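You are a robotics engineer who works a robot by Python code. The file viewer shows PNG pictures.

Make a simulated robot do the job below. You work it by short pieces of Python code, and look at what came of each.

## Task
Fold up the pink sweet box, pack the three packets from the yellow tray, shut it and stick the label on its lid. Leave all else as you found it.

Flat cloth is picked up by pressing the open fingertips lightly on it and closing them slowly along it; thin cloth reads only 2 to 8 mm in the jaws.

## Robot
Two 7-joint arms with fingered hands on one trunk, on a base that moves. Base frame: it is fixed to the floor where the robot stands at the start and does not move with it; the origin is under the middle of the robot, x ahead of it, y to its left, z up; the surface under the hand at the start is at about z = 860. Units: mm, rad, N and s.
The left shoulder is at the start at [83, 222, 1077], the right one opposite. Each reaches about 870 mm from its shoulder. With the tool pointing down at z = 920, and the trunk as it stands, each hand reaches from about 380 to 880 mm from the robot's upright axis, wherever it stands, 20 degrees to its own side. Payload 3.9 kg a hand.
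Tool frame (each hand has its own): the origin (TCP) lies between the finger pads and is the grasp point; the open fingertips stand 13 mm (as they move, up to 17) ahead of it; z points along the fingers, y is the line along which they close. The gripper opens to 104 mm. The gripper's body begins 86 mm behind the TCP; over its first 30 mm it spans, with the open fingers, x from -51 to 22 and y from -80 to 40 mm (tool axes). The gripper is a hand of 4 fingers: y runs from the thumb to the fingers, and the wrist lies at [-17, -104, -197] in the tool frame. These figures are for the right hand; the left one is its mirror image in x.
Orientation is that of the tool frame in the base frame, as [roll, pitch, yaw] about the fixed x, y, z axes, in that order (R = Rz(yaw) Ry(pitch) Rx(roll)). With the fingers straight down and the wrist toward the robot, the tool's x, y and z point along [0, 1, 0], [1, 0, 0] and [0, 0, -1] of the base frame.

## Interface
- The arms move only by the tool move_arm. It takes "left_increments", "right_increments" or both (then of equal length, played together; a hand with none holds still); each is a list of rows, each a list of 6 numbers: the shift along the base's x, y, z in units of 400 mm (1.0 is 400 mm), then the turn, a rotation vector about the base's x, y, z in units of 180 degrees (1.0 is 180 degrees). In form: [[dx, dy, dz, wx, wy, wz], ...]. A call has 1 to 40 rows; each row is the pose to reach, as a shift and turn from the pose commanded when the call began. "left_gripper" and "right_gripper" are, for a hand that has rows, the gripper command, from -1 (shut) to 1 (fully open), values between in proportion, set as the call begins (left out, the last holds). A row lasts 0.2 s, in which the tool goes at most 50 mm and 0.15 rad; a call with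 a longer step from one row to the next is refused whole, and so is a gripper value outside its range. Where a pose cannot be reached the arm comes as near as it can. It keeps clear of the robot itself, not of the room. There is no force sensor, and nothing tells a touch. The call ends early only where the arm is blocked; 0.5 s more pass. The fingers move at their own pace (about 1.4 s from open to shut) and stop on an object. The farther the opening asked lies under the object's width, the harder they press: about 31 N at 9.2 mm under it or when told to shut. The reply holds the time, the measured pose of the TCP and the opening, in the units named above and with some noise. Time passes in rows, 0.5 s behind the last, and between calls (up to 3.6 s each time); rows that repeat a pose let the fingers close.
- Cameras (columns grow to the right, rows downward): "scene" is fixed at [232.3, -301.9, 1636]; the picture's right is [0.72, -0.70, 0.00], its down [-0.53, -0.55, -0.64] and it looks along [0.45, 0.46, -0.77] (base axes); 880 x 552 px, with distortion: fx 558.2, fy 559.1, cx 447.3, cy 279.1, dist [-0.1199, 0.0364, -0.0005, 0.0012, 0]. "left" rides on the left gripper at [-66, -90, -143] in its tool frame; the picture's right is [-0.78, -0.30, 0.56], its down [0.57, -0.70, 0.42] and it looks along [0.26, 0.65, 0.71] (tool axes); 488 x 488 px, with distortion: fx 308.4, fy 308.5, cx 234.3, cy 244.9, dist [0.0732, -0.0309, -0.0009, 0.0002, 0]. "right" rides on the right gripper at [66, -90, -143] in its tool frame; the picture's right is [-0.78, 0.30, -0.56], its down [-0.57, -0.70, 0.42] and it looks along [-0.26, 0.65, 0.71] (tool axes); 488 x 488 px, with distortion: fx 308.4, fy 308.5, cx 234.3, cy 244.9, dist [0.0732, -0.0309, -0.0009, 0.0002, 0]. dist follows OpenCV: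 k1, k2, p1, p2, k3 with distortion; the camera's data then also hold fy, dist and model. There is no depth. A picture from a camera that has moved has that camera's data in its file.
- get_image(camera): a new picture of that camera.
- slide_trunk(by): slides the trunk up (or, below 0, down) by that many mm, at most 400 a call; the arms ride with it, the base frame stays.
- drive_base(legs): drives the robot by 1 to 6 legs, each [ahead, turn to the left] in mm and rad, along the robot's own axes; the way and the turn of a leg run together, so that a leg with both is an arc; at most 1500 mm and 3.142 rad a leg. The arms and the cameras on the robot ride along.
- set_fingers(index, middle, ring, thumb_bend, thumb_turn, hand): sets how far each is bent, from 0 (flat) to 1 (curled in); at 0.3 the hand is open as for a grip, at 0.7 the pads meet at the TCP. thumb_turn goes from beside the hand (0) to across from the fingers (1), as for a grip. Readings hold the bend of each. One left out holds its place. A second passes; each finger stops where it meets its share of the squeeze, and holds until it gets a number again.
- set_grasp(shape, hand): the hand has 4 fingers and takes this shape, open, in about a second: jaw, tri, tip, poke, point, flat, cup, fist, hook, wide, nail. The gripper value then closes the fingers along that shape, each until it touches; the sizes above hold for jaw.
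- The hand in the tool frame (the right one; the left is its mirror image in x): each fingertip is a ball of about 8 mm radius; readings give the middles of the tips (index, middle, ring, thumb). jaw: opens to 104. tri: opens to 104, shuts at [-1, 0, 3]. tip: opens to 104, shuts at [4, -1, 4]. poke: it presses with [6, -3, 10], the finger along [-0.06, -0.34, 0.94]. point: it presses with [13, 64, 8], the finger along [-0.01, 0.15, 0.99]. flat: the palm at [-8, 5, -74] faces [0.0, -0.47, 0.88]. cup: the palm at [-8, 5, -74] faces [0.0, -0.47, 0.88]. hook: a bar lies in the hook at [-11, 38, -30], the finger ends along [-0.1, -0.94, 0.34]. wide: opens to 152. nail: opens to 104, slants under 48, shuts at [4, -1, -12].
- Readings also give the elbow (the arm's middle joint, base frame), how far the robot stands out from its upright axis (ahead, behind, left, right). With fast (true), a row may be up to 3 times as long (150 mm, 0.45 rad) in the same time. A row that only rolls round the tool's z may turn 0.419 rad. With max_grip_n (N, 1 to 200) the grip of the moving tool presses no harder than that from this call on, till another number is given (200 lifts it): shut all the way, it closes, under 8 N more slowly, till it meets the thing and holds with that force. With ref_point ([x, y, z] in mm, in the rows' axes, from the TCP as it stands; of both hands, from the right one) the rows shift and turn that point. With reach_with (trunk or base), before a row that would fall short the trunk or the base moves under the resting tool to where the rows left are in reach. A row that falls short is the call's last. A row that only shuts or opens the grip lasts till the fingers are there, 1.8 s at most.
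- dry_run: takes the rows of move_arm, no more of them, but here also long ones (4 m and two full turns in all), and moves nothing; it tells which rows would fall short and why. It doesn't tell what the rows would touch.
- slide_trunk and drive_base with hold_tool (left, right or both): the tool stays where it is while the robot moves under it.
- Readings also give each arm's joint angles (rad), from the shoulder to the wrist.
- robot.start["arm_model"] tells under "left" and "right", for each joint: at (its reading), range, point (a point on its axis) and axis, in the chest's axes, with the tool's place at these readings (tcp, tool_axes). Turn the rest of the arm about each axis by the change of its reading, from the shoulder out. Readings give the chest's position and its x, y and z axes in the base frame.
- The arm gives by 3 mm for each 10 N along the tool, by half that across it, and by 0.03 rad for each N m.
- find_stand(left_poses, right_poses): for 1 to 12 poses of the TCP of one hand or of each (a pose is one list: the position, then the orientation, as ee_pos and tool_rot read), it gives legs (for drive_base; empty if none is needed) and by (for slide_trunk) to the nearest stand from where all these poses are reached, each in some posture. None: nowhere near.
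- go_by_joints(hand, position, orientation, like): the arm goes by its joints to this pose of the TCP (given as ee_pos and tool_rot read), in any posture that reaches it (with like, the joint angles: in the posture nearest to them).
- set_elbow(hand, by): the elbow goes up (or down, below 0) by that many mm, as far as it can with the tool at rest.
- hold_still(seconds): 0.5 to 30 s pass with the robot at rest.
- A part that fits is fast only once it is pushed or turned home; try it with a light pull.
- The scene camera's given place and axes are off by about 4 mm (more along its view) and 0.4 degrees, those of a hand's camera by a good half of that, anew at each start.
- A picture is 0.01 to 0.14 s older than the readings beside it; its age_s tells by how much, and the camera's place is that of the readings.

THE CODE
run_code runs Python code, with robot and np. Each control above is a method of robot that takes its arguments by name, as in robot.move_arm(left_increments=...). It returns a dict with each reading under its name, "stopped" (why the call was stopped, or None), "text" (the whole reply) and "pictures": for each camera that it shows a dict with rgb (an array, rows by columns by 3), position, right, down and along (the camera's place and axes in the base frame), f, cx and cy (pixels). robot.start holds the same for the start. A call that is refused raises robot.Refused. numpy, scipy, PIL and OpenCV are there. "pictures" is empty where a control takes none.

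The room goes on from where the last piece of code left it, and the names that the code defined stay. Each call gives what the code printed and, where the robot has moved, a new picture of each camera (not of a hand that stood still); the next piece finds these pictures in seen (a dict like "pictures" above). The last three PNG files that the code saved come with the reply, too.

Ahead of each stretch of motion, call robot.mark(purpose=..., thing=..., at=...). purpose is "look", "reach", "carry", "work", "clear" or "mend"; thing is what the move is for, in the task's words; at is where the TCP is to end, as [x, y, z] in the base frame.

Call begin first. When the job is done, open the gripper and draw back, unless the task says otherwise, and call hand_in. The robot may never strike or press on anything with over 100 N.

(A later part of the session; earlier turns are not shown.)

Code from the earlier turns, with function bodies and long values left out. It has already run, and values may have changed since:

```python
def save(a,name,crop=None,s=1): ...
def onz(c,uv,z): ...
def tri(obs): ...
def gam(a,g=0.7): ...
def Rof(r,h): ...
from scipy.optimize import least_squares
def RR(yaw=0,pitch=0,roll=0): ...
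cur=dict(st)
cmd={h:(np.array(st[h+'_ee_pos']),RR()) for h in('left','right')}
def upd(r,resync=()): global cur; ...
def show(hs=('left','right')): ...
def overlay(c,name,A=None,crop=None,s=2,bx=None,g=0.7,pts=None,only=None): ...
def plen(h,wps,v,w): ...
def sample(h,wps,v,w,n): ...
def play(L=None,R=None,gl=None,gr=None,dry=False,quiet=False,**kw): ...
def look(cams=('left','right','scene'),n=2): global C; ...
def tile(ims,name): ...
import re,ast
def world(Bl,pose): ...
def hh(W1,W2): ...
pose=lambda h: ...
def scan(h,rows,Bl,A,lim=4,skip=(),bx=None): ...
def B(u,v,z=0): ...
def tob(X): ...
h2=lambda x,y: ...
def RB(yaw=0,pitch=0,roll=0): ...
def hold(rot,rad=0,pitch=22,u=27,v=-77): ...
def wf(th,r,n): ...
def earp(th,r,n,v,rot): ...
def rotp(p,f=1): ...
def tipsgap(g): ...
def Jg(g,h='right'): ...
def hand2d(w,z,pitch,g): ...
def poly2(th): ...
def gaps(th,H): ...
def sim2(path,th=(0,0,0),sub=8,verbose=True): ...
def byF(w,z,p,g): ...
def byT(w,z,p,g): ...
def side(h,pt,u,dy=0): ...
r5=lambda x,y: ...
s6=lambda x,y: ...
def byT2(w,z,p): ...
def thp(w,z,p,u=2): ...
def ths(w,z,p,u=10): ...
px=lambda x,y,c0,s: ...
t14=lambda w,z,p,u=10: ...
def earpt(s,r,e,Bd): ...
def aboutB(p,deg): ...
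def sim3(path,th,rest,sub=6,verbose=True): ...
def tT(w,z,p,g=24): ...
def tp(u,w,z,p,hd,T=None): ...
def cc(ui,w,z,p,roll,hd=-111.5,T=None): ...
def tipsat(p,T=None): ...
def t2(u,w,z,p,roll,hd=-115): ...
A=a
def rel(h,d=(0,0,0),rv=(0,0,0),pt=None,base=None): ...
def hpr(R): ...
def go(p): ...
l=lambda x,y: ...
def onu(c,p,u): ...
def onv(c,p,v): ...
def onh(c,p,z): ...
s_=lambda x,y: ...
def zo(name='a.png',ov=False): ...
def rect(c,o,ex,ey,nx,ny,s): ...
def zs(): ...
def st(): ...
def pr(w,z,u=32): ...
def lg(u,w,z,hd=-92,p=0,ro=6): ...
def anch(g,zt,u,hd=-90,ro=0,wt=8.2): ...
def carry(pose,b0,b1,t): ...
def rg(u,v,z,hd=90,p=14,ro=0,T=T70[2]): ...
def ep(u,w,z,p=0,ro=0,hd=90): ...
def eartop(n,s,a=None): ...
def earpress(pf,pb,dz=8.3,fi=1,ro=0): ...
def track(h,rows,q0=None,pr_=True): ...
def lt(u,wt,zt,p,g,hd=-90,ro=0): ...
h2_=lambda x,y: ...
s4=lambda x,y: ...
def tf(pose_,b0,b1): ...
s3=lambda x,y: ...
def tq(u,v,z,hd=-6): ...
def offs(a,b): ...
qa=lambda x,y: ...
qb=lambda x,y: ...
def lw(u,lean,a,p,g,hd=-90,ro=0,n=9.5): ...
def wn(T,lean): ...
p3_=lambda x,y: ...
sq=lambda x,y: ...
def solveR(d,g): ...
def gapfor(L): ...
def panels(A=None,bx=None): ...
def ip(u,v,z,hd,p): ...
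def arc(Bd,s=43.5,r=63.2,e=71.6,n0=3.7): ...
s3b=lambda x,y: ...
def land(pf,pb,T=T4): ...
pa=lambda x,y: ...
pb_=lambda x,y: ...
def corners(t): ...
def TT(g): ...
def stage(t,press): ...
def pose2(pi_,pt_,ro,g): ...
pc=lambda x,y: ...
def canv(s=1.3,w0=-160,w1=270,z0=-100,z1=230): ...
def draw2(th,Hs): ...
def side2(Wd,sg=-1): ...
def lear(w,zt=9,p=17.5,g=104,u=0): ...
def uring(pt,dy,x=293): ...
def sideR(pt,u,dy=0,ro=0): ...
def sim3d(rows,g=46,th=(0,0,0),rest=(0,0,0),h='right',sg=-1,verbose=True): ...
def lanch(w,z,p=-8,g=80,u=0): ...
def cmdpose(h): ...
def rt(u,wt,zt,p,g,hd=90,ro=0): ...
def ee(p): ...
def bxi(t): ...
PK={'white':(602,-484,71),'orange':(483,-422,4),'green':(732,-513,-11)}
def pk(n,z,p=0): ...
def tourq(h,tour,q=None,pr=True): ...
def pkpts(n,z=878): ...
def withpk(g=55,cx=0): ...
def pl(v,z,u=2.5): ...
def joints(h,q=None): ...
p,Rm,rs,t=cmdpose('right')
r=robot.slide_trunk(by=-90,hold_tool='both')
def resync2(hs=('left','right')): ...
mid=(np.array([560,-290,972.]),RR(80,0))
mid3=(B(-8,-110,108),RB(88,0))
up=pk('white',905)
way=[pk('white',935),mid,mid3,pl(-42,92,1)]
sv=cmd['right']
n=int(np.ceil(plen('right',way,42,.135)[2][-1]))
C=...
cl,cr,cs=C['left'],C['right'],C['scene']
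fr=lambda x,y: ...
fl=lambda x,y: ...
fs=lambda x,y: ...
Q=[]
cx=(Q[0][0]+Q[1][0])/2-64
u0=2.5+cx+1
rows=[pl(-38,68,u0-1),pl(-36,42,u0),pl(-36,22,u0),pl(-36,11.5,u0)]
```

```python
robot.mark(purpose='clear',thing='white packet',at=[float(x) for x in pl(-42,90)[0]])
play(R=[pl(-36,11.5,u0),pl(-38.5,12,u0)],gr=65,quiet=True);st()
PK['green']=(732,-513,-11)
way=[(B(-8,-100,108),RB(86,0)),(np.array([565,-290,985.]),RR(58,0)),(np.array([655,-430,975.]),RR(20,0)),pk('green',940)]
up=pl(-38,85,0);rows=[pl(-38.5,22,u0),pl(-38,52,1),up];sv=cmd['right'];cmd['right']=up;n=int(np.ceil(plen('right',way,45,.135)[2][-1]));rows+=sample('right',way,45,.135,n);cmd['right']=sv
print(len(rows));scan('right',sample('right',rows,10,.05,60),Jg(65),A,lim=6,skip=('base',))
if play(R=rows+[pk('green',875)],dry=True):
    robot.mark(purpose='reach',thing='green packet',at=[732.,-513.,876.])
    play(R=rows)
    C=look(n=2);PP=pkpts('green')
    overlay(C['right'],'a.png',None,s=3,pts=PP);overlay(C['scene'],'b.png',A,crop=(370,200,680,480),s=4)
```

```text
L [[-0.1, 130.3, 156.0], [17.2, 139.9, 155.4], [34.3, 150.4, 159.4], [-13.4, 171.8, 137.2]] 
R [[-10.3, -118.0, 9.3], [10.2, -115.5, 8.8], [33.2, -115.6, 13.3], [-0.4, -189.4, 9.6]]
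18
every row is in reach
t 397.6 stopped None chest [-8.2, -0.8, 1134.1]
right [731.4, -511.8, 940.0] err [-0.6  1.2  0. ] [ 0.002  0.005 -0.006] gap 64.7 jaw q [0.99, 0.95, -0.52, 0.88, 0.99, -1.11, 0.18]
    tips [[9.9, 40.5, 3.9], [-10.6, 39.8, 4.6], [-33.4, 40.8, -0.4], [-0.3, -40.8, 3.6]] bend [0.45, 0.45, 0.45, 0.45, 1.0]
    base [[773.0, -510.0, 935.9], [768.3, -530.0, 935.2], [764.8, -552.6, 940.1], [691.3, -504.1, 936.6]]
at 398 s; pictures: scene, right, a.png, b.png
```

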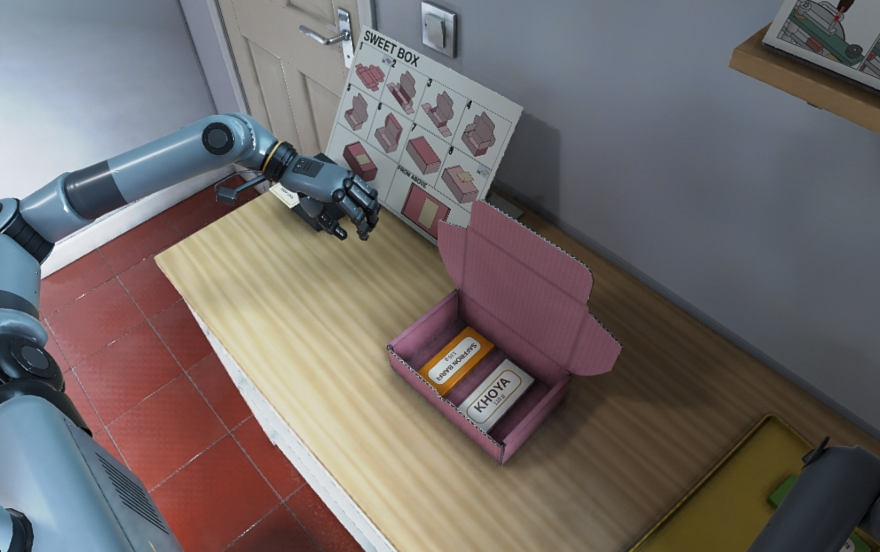

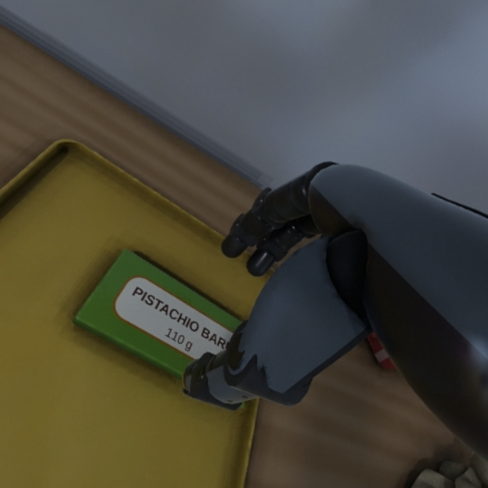

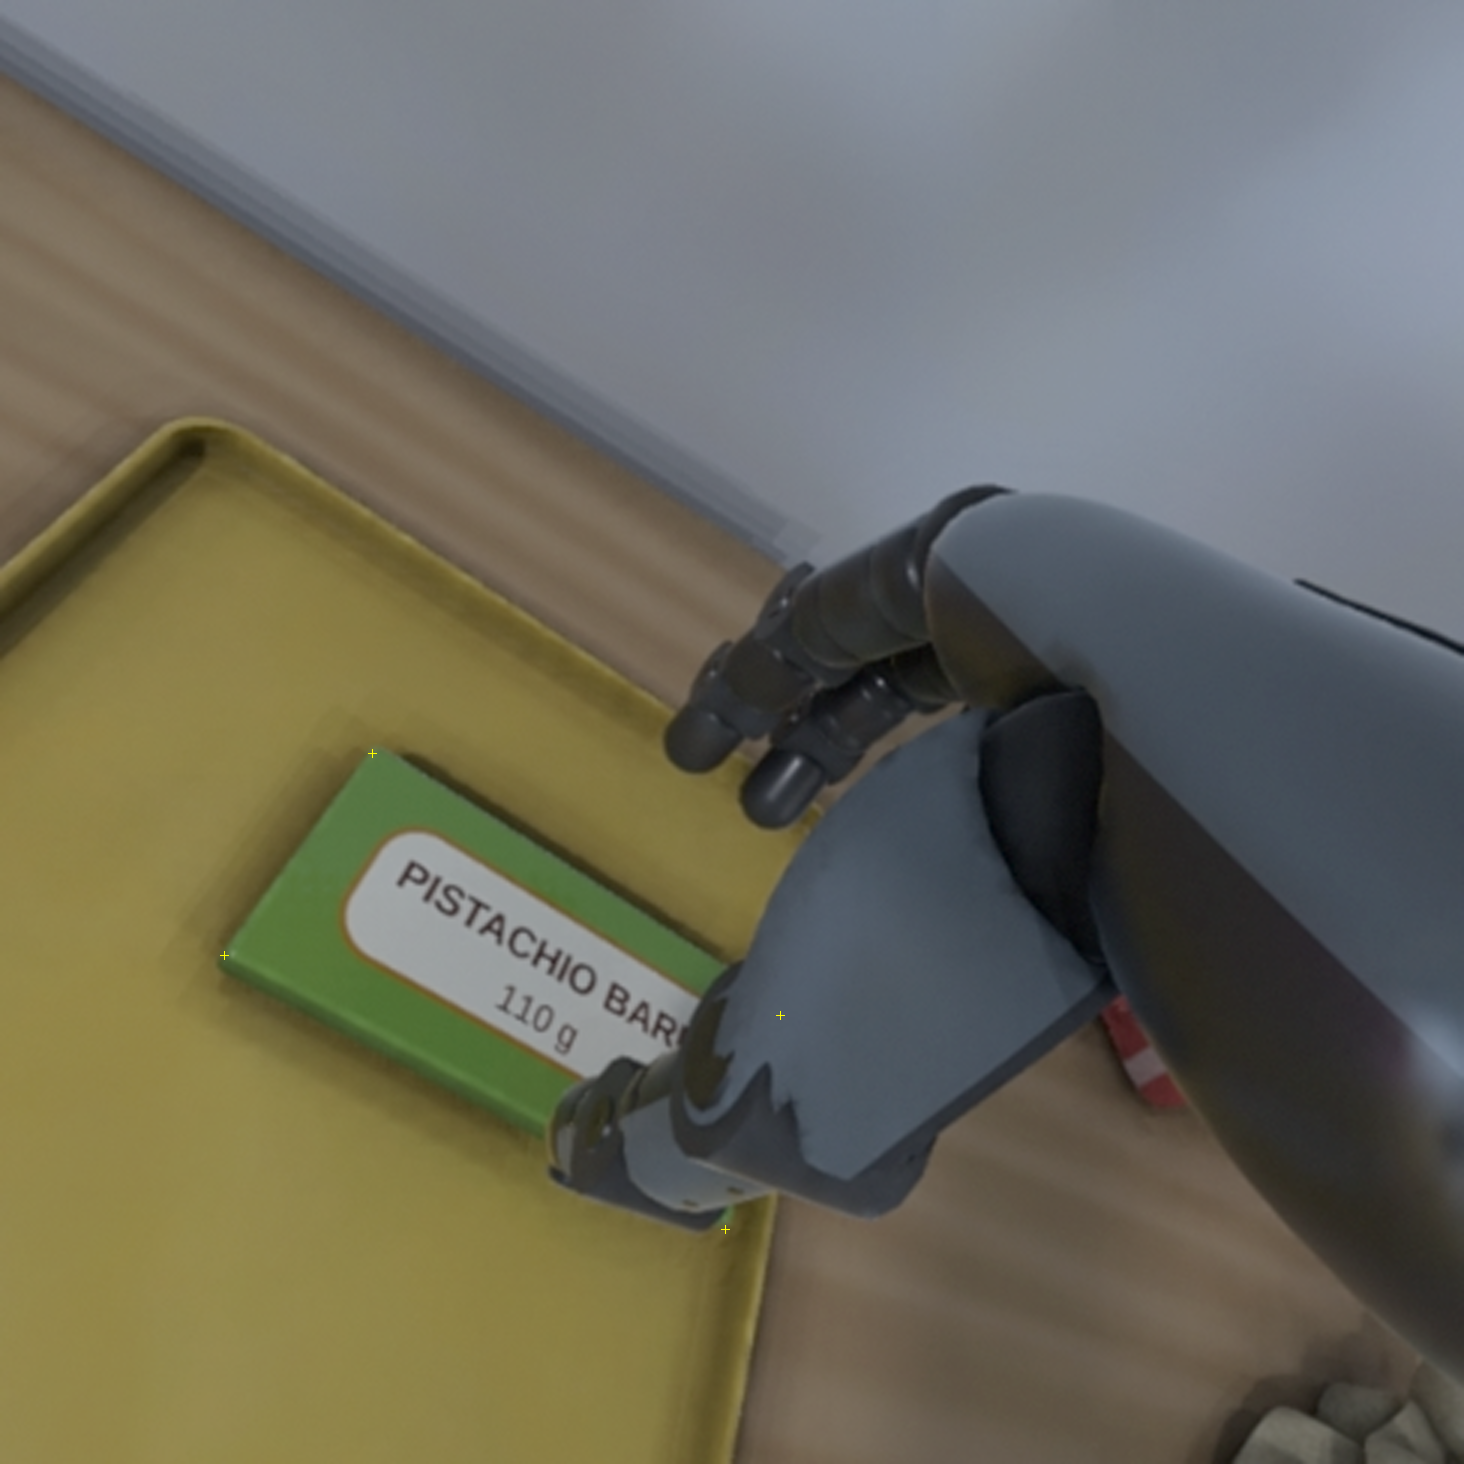

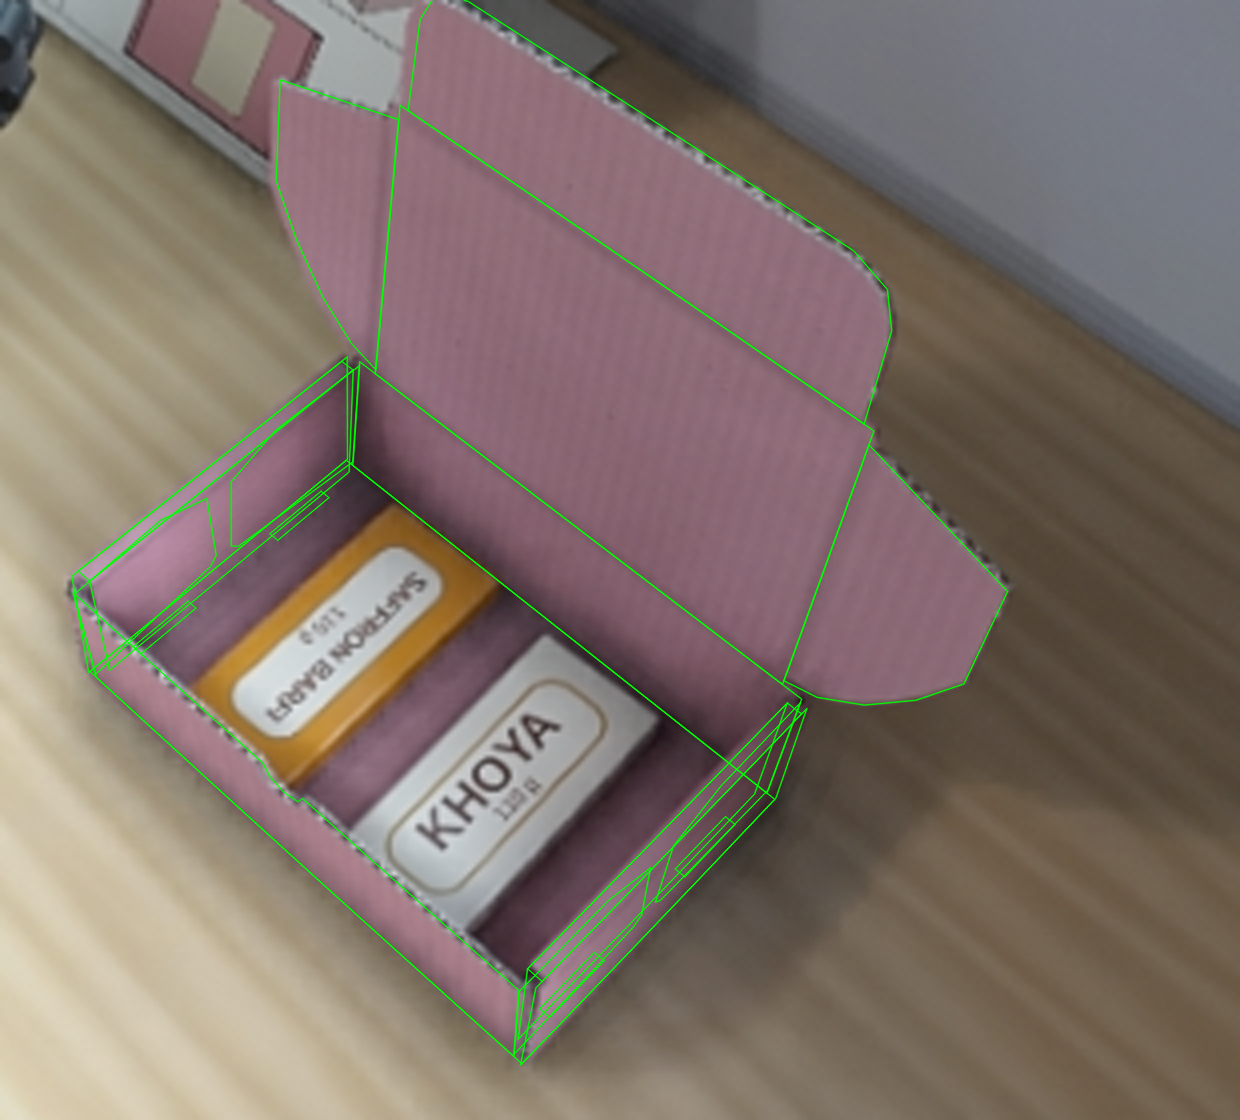

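```python
cl,cr,cs=C['left'],C['right'],C['scene']
fr=lambda x,y:px(x,y,(0,0),3);fs=lambda x,y:px(x,y,(370,200),4)
Q=np.array([np.ravel(onz(cr,fr(*p),877)) for p in [(378,747),(228,956),(730,963),(548,1116)]])
d1=Q[2]-Q[0];d2=Q[3]-Q[1];a_=np.arctan2((d1+d2)[1],(d1+d2)[0]);cen=(Q[0]+Q[1])/2+64*np.array([np.cos(a_),np.sin(a_),0]);print(np.linalg.norm(Q[0]-Q[1]).round(1),np.degrees(a_).round(1)+90,cen.round(1))
print([tob(onz(cs,fs(*p),862.4+14)).round(1).tolist() for p in [(395,505),(497,577),(547,634),(658,718)]])
assert abs(cen[0]-732)<6 and abs(cen[1]+513)<6
PK['green']=(cen[0]+0.3,cen[1]-0.8,np.degrees(a_)+90)
play(R=[pk('green',915),pk('green',892),pk('green',880),pk('green',875)],gr=72)
assert cur['right_ee_pos'][2]<879
play(R=[pk('green',875)],gr=40,max_grip_n=14)
assert 49<cur['right_finger_gap']<58
def pl0(v,z,u=-3): return (B(u,v,z),RB(0,0))
up=pk('green',903);way=[(np.array([715,-490,935.]),RR(-10,0)),(np.array([600,-370,965.]),RR(-5,0)),(np.array([555,-250,968.]),RR(0,0)),pl0(-60,104,-8),pl0(4,92)]
rows=[pk('green',884),up];sv=cmd['right'];cmd['right']=up;n=int(np.ceil(plen('right',way,44,.135)[2][-1]));rows+=sample('right',way,44,.135,n);cmd['right']=sv
print(len(rows));scan('right',sample('right',rows,10,.05,60),withpk(),A,lim=8)
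print(hh(world(withpk(),rows[-1]),world(Jg(30,'left'),cmd['left'])))
if play(R=rows+[pl0(4,25)],dry=True):
    robot.mark(purpose='carry',thing='green packet',at=[float(x) for x in pl0(4,26)[0]])
    play(R=rows)
    C=look(n=2);tile([overlay(C['right'],None,A,s=2),overlay(C['left'],None,A,crop=(200,0,488,300),s=3.25)],'a.png');overlay(C['scene'],'b.png',A,crop=(370,200,680,480),s=4)
```

```text
57.3 -9.400000000000006 [ 735.3 -514.1  877. ]
[[[64.0, 77.7, 14.0]], [[67.2, 23.9, 14.0]], [[61.0, -8.3, 14.0]], [[62.5, -64.2, 14.0]]]
t 398.7 stopped None chest [-7.4, 1.0, 1135.2]
right [738.2, -513.9, 877.6] err [2.6 1.  2.6] [-0.001 -0.    -0.005] gap 72.2 jaw q [0.98, 0.86, -0.54, 0.72, 1.0, -0.97, 0.08]
    tips [[11.5, 43.6, 4.0], [-10.6, 43.3, 4.1], [-33.3, 42.4, 0.0], [0.6, -43.7, 2.6]] bend [0.43, 0.43, 0.43, 0.42, 0.99]
    base [[783.1, -509.9, 873.6], [779.1, -531.7, 873.5], [774.4, -553.9, 877.7], [695.2, -505.9, 875.0]]
t 400.0 stopped None chest [-7.2, 0.8, 1135.1]
right [737.1, -513.7, 876.6] err [1.5 1.2 1.6] [-0.001  0.002 -0.005] gap 52.1 jaw q [0.98, 0.86, -0.54, 0.72, 1.0, -0.97, 0.08]
    tips [[10.2, 33.5, 4.0], [-11.1, 33.8, 4.2], [-32.1, 33.0, 1.2], [-0.6, -36.5, 3.1]] bend [0.5, 0.5, 0.5, 0.5, 1.0]
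    base [[771.8, -509.3, 872.5], [768.5, -530.4, 872.4], [764.2, -550.9, 875.4], [701.0, -508.1, 873.6]]
16
right 0 {'tray': 871}
right 1 {'tray': 881}
('cam', 'index1', 173.6)
every row is in reach
t 403.9 stopped None chest [-8.4, -0.6, 1133.4]
right [560.7, -21.4, 954.1] err [-0.6 -1.  -0.3] [ 0.005 -0.001 -0.   ] gap 51.3 jaw q [0.97, 0.65, -0.91, 2.02, 0.6, -1.68, 1.24]
    tips [[10.2, 33.5, 4.0], [-11.4, 33.0, 3.4], [-31.9, 32.7, -0.3], [-1.3, -36.2, 3.5]] bend [0.51, 0.5, 0.51, 0.5, 1.0]
    base [[594.0, -10.6, 950.2], [593.9, -32.2, 950.7], [593.9, -52.8, 954.3], [524.5, -23.3, 950.6]]
at 404 s; pictures: scene, right, a.png, b.png
```

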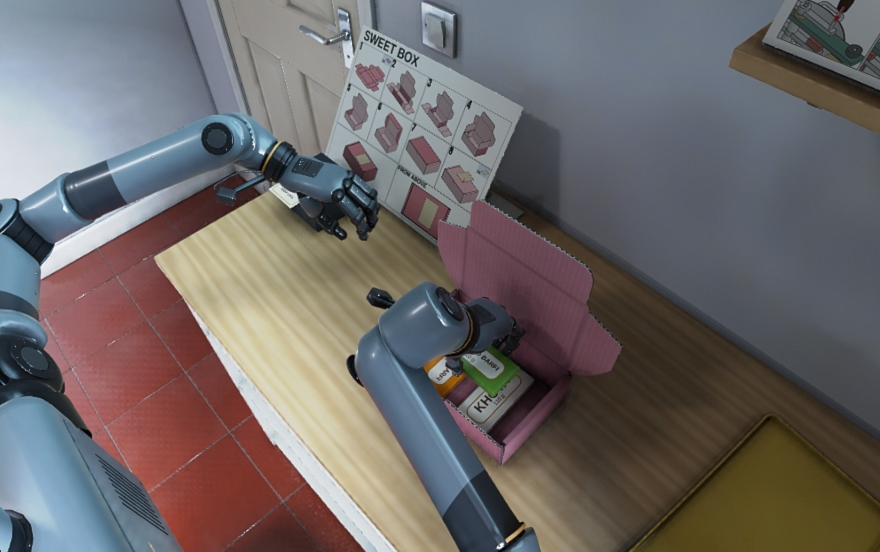

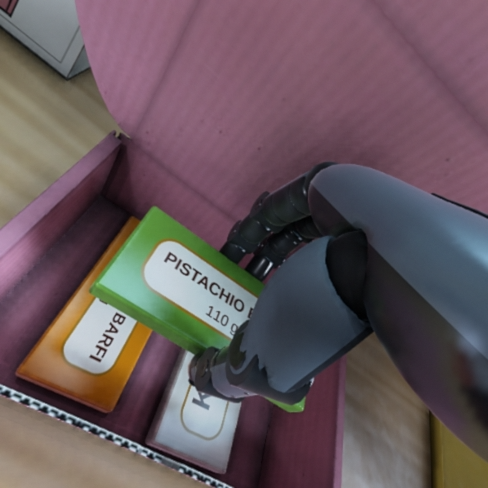

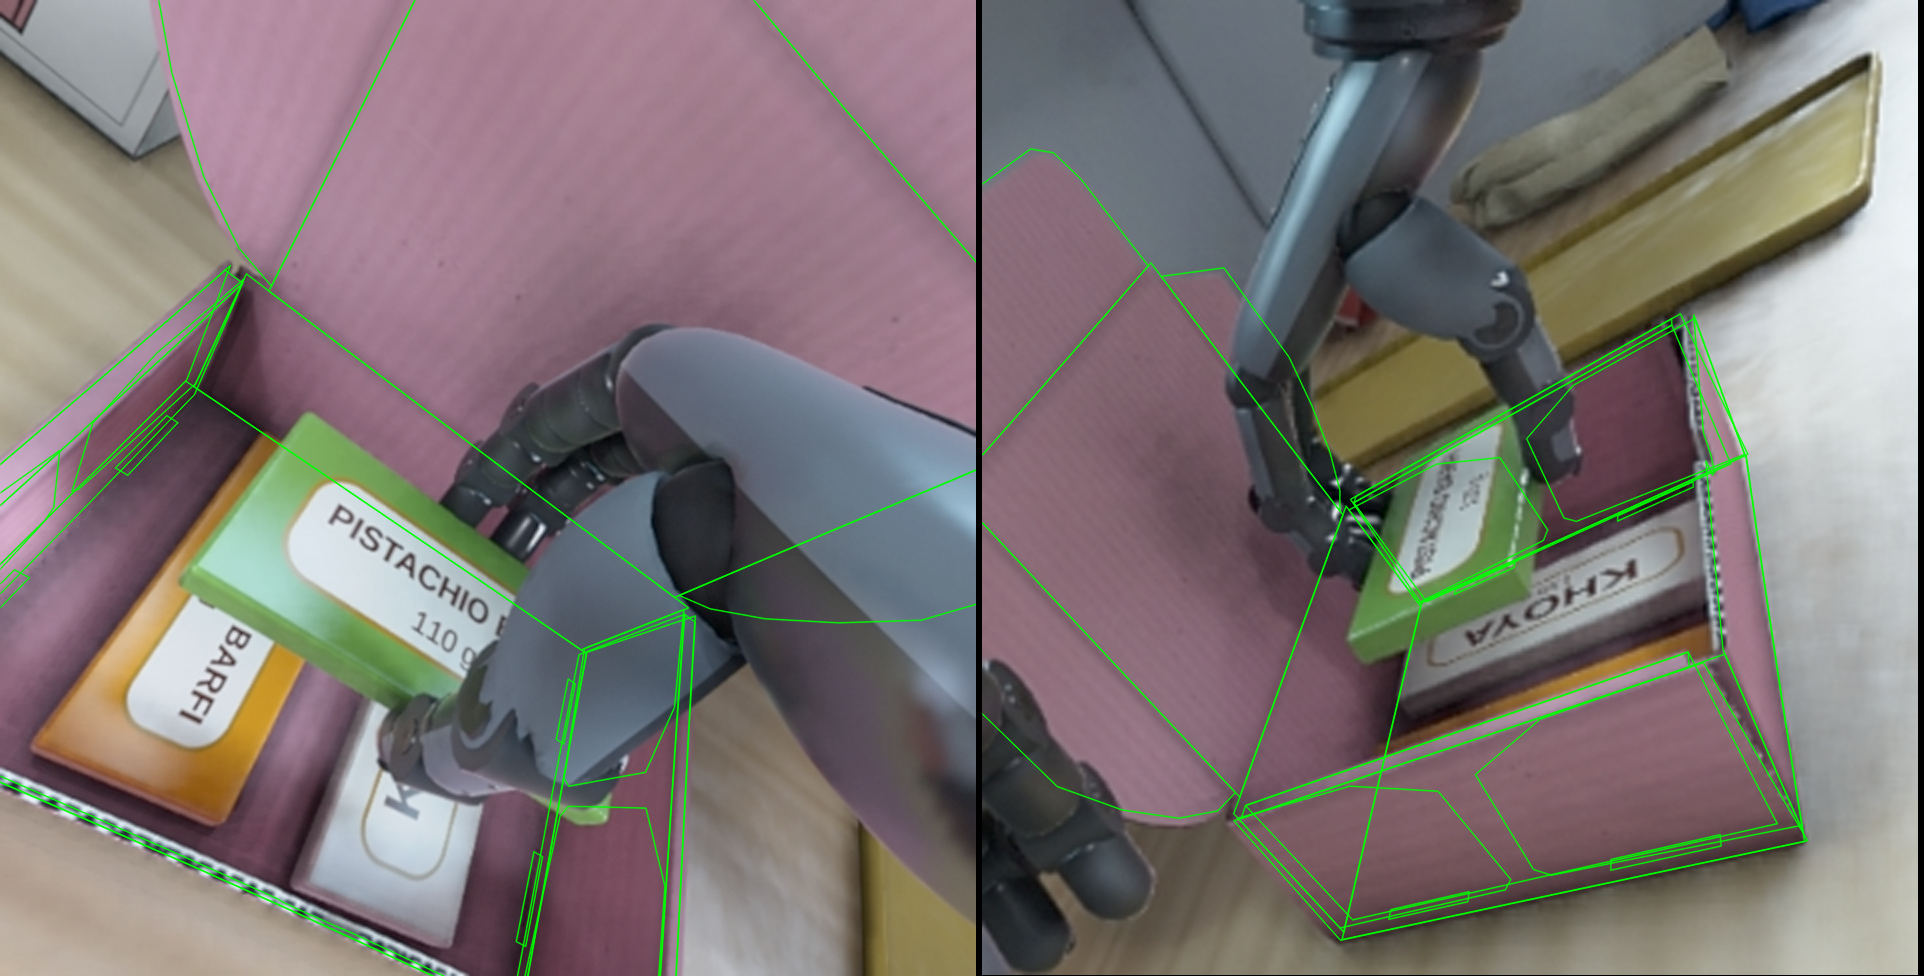

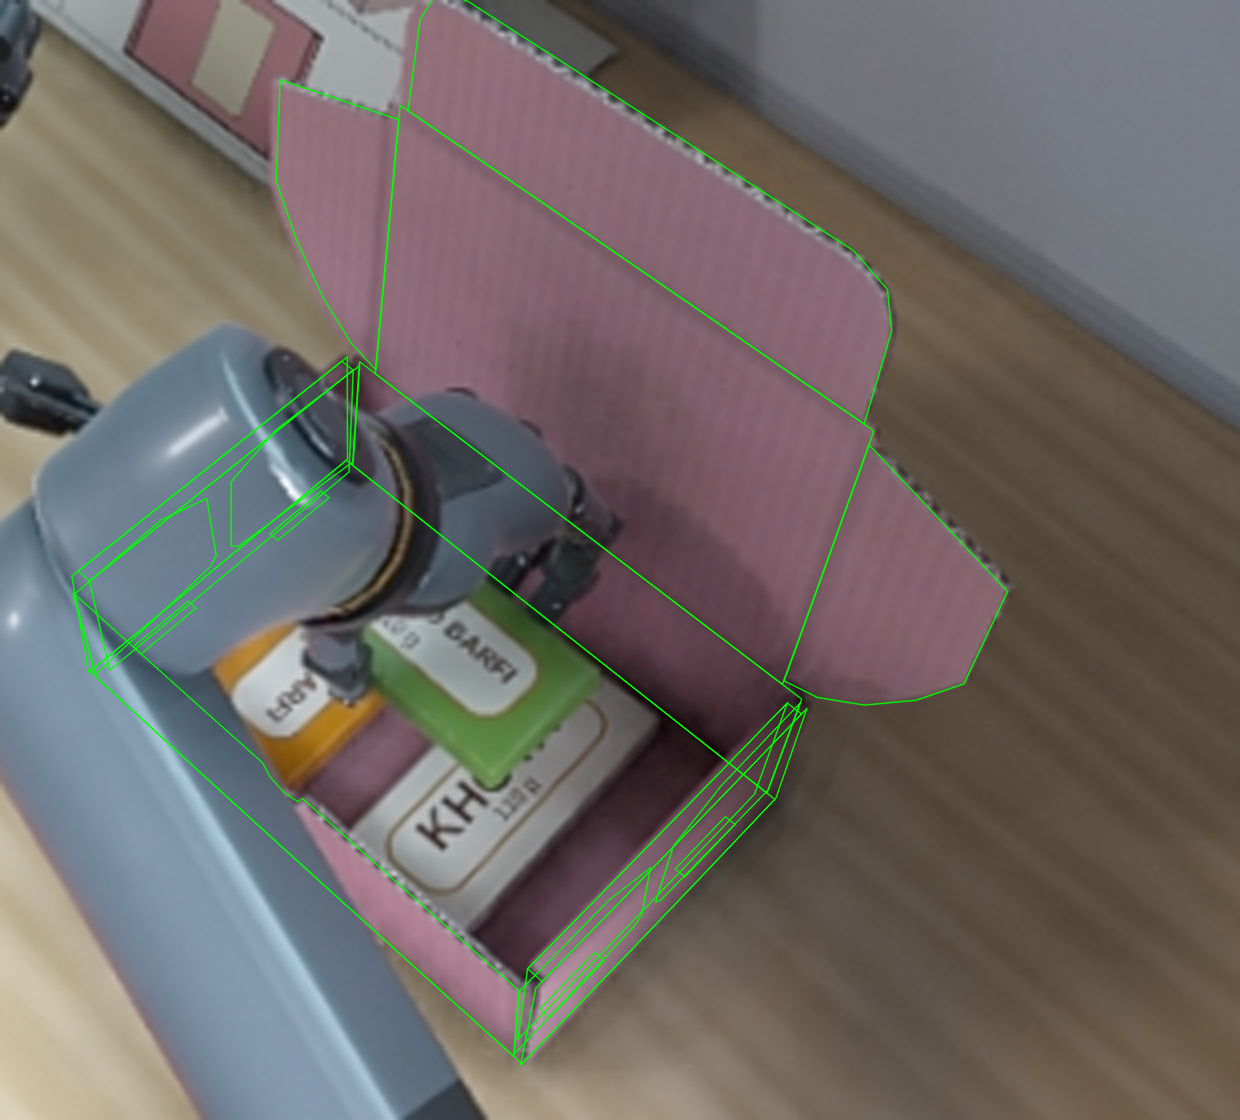

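```python
cl,cr,cs=C['left'],C['right'],C['scene']
fr=lambda x,y:px(x,y,(0,0),2);fl=lambda x,y:px(x-982,y,(200,0),3.25);fs=lambda x,y:px(x,y,(370,200),4)
print([tob(onz(cr,fr(*p),862.4+14)).round(1).tolist() for p in [(38,741),(219,817),(298,882),(450,938),(260,434)]])
for obs in ([(cr,fr(309,413)),(cl,fl(1348,637))],[(cr,fr(192,566)),(cl,fl(1512,566))],[(cr,fr(181,581)),(cl,fl(1530,592))]):
    X,e=tri(obs);print(tob(X).round(1),e,((X-pose('right')[0])@pose('right')[1]).round(1))
overlay(cr,'a.png',None,crop=(0,330,260,488),s=7)
```

```text
[[[-63.4, 73.7, 14.0]], [[-61.7, 19.3, 14.0]], [[-68.0, -12.2, 14.0]], [[-63.9, -70.1, 14.0]], [[62.5, 78.7, 14.0]]]
[[23.2 68.1 91.9]] [0.3, 0.3] [65.  26.8  0.1]
[[-32.8  68.7  91.5]] [0.3, 0.3] [ 65.7 -29.2   0.5]
[[-33.   68.7  80.9]] [0.5, 0.5] [ 65.6 -29.4  11.1]
at 404 s; pictures: a.png
```

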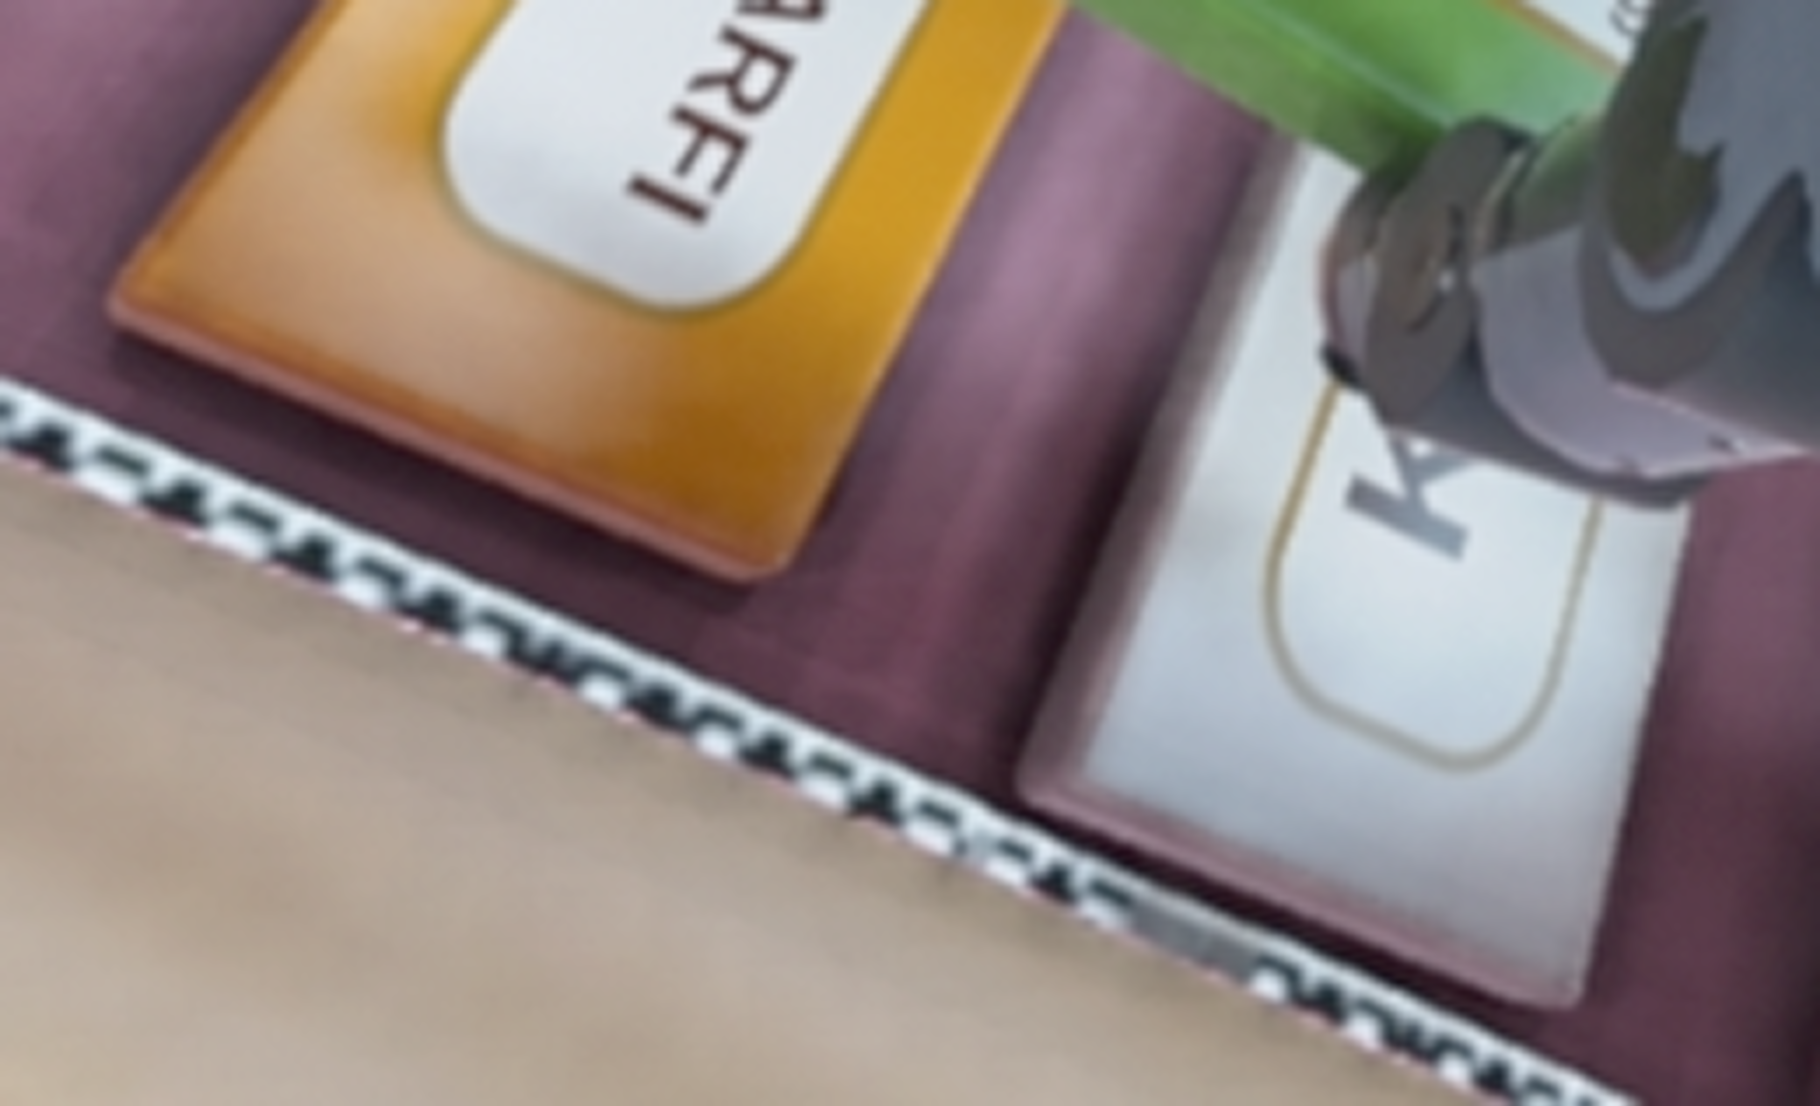

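```python
rows=[pl0(4,68),pl0(4,45),pl0(4,31),pl0(4,24.5)]
scan('right',rows,withpk(),A,lim=5,skip=('base',))
play(R=rows)
robot.mark(purpose='clear',thing='green packet',at=[float(x) for x in pl0(4,60)[0]])
play(R=[pl0(4,24.5),pl0(4,25.5,-4)],gr=68);st()
```

```text
t 405.0 stopped None chest [-7.7, -0.2, 1132.5]
right [563.0, -20.7, 890.8] err [ 1.7 -0.3  3.9] [ 0.004 -0.004  0.001] gap 50.9 jaw q [0.88, 0.66, -1.0, 1.98, 0.49, -1.55, 1.27]
    tips [[10.2, 33.5, 4.0], [-10.7, 33.7, 4.4], [-31.9, 32.7, -0.3], [-1.3, -36.2, 3.5]] bend [0.51, 0.5, 0.51, 0.5, 1.0]
    base [[596.3, -9.9, 887.0], [596.9, -30.8, 886.5], [596.2, -52.0, 891.1], [526.8, -22.6, 887.2]]
t 406.7 stopped None chest [-7.5, -0.2, 1132.4]
right [559.8, -20.4, 888.2] err [-0.5  0.   0.3] [-0.001 -0.001 -0.003] gap 70.9 jaw q [0.88, 0.66, -1.01, 1.98, 0.49, -1.56, 1.27]
    tips [[10.7, 40.8, 3.8], [-10.5, 46.4, 2.9], [-32.4, 42.2, -0.8], [0.0, -43.3, 2.7]] bend [0.44, 0.41, 0.44, 0.43, 0.99]
    base [[600.5, -9.2, 884.4], [606.3, -30.3, 885.3], [602.4, -52.2, 889.1], [516.5, -21.0, 885.5]]
L [[-1.0, 131.4, 154.2], [16.3, 140.9, 153.6], [33.4, 151.4, 157.6], [-14.3, 172.8, 135.4]] 
R [[36.4, -100.8, 22.0], [41.9, -122.0, 22.9], [37.6, -143.9, 26.7], [-47.8, -111.2, 23.1]]
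at 407 s; pictures: scene, right
```

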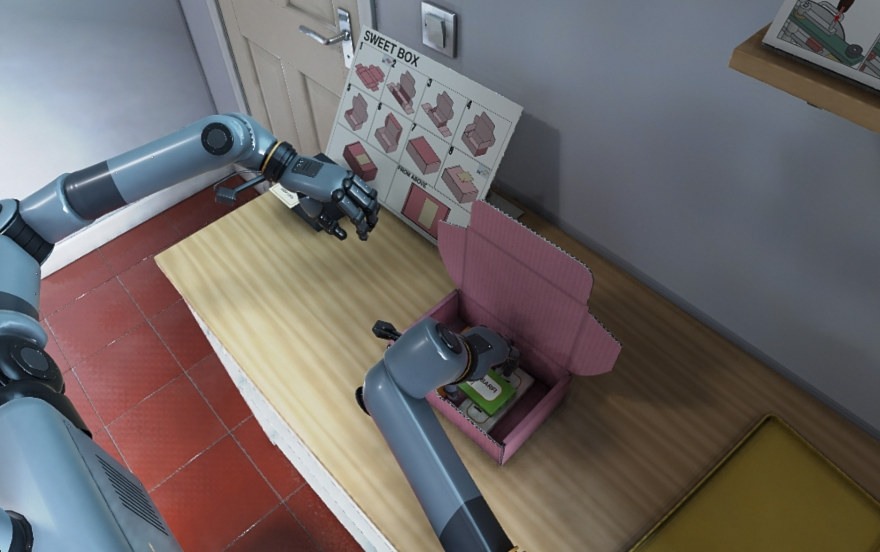

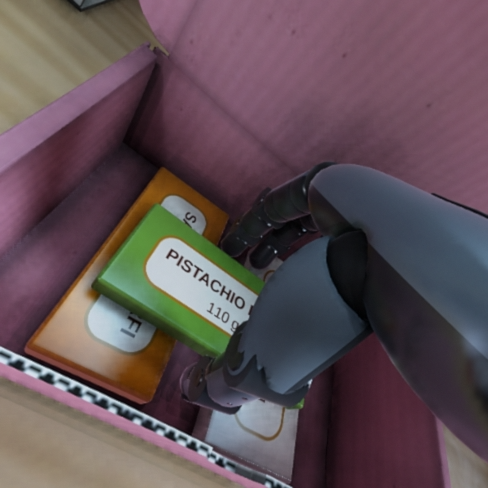

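```python
HU,HZ=76.0,68.5
DPOLY=np.array([[2.5,0],[7,14],[21,31],[42,47],[66,59.5],[119,59.5],[139,0]])
def lidf(phi):
    f=np.radians(phi);return np.array([-np.sin(f),0,np.cos(f)]),np.array([-np.cos(f),0,-np.sin(f)])
def flapf(phi,al):
    es,en=lidf(phi);a=np.radians(al);ed=np.cos(a)*np.array([0,1.,0])+np.sin(a)*en;no=np.sin(a)*np.array([0,1.,0])-np.cos(a)*en
    return np.array([HU,102.816,HZ]),es,ed,no
def inpoly(p,poly):
    best=None;ins=True
    for i in range(len(poly)):
        a_,b_=poly[i],poly[(i+1)%len(poly)];d=b_-a_;t=np.clip((p-a_)@d/(d@d),0,1);q=a_+t*d;dd=np.linalg.norm(p-q)
        if best is None or dd<best[0]: best=(dd,q)
        if d[0]*(p-a_)[1]-d[1]*(p-a_)[0]>0: ins=False
    return p if ins else best[1]
def rodcontact(tip,dirv,fr_,poly,L=60):
    O,e1,e2,no=fr_;best=None
    for t in np.arange(0,L,1.0):
        c=tip-dirv*t;q=inpoly(np.array([(c-O)@e1,(c-O)@e2]),poly);X=O+q[0]*e1+q[1]*e2;g=np.linalg.norm(c-X)-(9+0.02*t)
        if best is None or g<best[0]: best=(g,q,(c-X)/np.linalg.norm(c-X),t)
    return best
def simD(tips,dirv,mu,phi=-2.,al=0.,pr=6,mx=(0,0)):
    mx=list(mx);ft=np.zeros(3);K=1.5;prev=tips[0];res=[]
    EP=np.vstack([np.linspace(DPOLY[i],DPOLY[i+1],4,endpoint=False) for i in range(5)])
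    for j,tip in enumerate(tips):
        g,q,n,t=rodcontact(tip,dirv,flapf(phi,al),DPOLY)
        P=lambda x:(lambda f:f[0]+q[0]*f[1]+q[1]*f[2])(flapf(*x));x0=np.array([phi,al]);P0=P(x0);J=np.stack([(P(x0+[.01,0])-P0)/.01,(P(x0+[0,.01])-P0)/.01],1)*57.296
        dt=tip-prev;prev=tip
        def force(x):
            dP=P(x)-P0;N=K*max(0,-(g-dP@n));T=ft+K*(dt-dP);T=T-(T@n)*n;m=np.linalg.norm(T)
            if m>mu*N: T=T*mu*N/max(m,1e-9)
            return N,T
        def rim(x):
            f=flapf(*x);X=f[0]+EP[:,:1]*f[1]+EP[:,1:]*f[2];return np.maximum(0,np.minimum(np.minimum(71-X[:,2],X[:,1]-106.9),73.5-X[:,0])).max()
        def r(x):
            N,T=force(x);Q=J.T@(-N*n+T);m0=max(mx[0],x[0]);m1=max(mx[1],x[1])
            return [2*Q[0]-1.77*(x[0]+2-max(0,.52*(m0+2)-2))+22*np.sin(np.radians(x[0])),Q[1]-1.17*(x[1]-max(0,.52*m1-2))]
        x=least_squares(r,x0+[.01,.01],xtol=1e-8).x;N,ft=force(x);phi,al=x;mx=[max(mx[0],phi),max(mx[1],al)];res.append((phi,al,rim(x)))
        if pr and (j%pr==0 or j==len(tips)-1): print(j,tip.round(0),'phi %.0f al %.0f'%(phi,al),'at',q.round(0),'t',t,'N %.2f T/N %.2f'%(N,np.linalg.norm(ft)/max(N,1e-6)),'rim %.1f'%rim(x))
    return np.array(res)
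def ballD(phi,al,h=40,ov=19,s=90):
    O,es,ed,no=flapf(phi,al);_,en=lidf(phi);hr=np.radians(h);V=np.array([0,1.,0])
    e=-np.cos(hr)*en-np.sin(hr)*V;m=-np.sin(hr)*en+np.cos(hr)*V
    return O+s*es+(59.5*ed+9.5*m+ov*e if al<90-h else (59.5-ov)*ed+9.2*no)
def dirD(h,p): 
    d=RR(-h,p)@np.array([0.01,0.15,0.99]);return d/np.linalg.norm(d)
key=[(-2,-8),(-2,0),(4,10),(8,22),(11,35),(13,50),(14,65),(15,80),(18,93),(30,94),(45,94),(59,94)]
def dens(keys,n=8): 
    K_=np.array(keys,float);t=np.linspace(0,len(K_)-1,n*(len(K_)-1)+1);return np.stack([np.interp(t,np.arange(len(K_)),K_[:,i]) for i in range(K_.shape[1])],1)
tips=[ballD(*k) for k in dens(key,10)]
for mu in (1.0,0.5):
    print('mu',mu);rs=simD(tips,dirD(40,45),mu,pr=10)
```

```text
mu 1.0
0 [108. 157. 157.] phi -3 al 0 at [108.  60.] t 32.0 N 0.00 T/N 0.00 rim 0.0
10 [100. 157. 158.] phi -2 al 0 at [104.  60.] t 24.0 N 0.00 T/N 1.00 rim 0.0
20 [ 80. 156. 159.] phi 8 al 3 at [105.  60.] t 23.0 N 0.18 T/N 1.00 rim 0.0
30 [ 62. 153. 157.] phi 12 al 15 at [108.  60.] t 26.0 N 0.35 T/N 1.00 rim 0.0
40 [ 46. 147. 154.] phi 14 al 29 at [111.  60.] t 28.0 N 0.39 T/N 1.00 rim 0.0
50 [ 31. 136. 151.] phi 14 al 47 at [90. 40.] t 0.0 N 0.72 T/N 0.91 rim 0.0
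60 [ 22. 128. 148.] phi 17 al 61 at [91. 38.] t 0.0 N 0.97 T/N 1.00 rim 0.0
70 [ 16. 119. 146.] phi 19 al 77 at [92. 36.] t 0.0 N 1.27 T/N 1.00 rim 0.0
80 [  9. 110. 141.] phi 22 al 91 at [93. 35.] t 0.0 N 1.55 T/N 1.00 rim 0.0
90 [ -5. 109. 126.] phi 34 al 93 at [92. 36.] t 0.0 N 1.52 T/N 1.00 rim 0.0
100 [-17. 109. 103.] phi 49 al 93 at [92. 37.] t 0.0 N 1.49 T/N 1.00 rim 0.0
110 [-22. 109.  80.] phi 63 al 93 at [92. 37.] t 0.0 N 1.48 T/N 1.00 rim 0.0
mu 0.5
0 [108. 157. 157.] phi -3 al 0 at [108.  60.] t 32.0 N 0.00 T/N 0.00 rim 0.0
10 [100. 157. 158.] phi -2 al 0 at [104.  60.] t 24.0 N 0.01 T/N 0.50 rim 0.0
20 [ 80. 156. 159.] phi 8 al 2 at [105.  60.] t 23.0 N 0.10 T/N 0.50 rim 0.0
30 [ 62. 153. 157.] phi 19 al 4 at [110.  60.] t 28.0 N 0.14 T/N 0.50 rim 0.0
40 [ 46. 147. 154.] phi 28 al 5 at [119.  60.] t 36.0 N 0.10 T/N 0.50 rim 0.0
50 [ 31. 136. 151.] phi 35 al 5 at [122.  51.] t 36.0 N 0.10 T/N 0.50 rim 0.0
60 [ 22. 128. 148.] phi 40 al 4 at [125.  43.] t 35.0 N 0.10 T/N 0.50 rim 0.0
70 [ 16. 119. 146.] phi 43 al 4 at [128.  34.] t 36.0 N 0.11 T/N 0.50 rim 0.0
80 [  9. 110. 141.] phi 48 al 1 at [99.  7.] t 0.0 N 0.15 T/N 0.50 rim 0.0
90 [ -5. 109. 126.] phi 60 al 2 at [99.  6.] t 0.0 N 0.19 T/N 0.50 rim 0.3
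100 [-17. 109. 103.] phi 75 al 2 at [99.  6.] t 0.0 N 0.24 T/N 0.50 rim 1.5
110 [-22. 109.  80.] phi 88 al 2 at [99.  6.] t 0.0 N 0.30 T/N 0.50 rim 3.2
at 407 s; pictures: none, as the robot has not moved
```

```python
import inspect
look(n=3)
ch=np.array(cur['chest position'])
save(gam(C['scene']['rgb'],0.8),'s.png',s=2)
overlay(C['left'],'l.png',A,s=2)
save(gam(C['right']['rgb'],0.8),'r.png',s=2)
show()
```

```text
t 406.7 stopped None chest [-7.5, -0.2, 1132.4]
left [555.7, 246.3, 1010.4] err [-0.1  1.  -0.4] [0. 0. 0.] gap 29.5 jaw q [0.39, 1.43, -0.18, 1.92, 2.17, -0.9, -0.72]
    tips [[-8.6, 23.2, 3.8], [11.1, 22.8, 4.3], [31.2, 23.5, 0.3], [-0.5, -23.5, 3.1]] bend [0.58, 0.58, 0.58, 0.59, 1.0]
    base [[559.4, 222.3, 1016.6], [576.4, 232.2, 1016.0], [593.4, 243.0, 1020.0], [545.4, 263.5, 997.8]]
right [559.8, -20.4, 888.2] err [-0.5  0.   0.3] [-0.001 -0.001 -0.003] gap 70.9 jaw q [0.88, 0.66, -1.01, 1.98, 0.49, -1.56, 1.27]
    tips [[10.7, 40.8, 3.8], [-10.5, 46.4, 2.9], [-32.4, 42.2, -0.8], [0.0, -43.3, 2.7]] bend [0.44, 0.41, 0.44, 0.43, 0.99]
    base [[600.5, -9.2, 884.4], [606.3, -30.3, 885.3], [602.4, -52.2, 889.1], [516.5, -21.0, 885.5]]
at 407 s; pictures: s.png, l.png, r.png
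```

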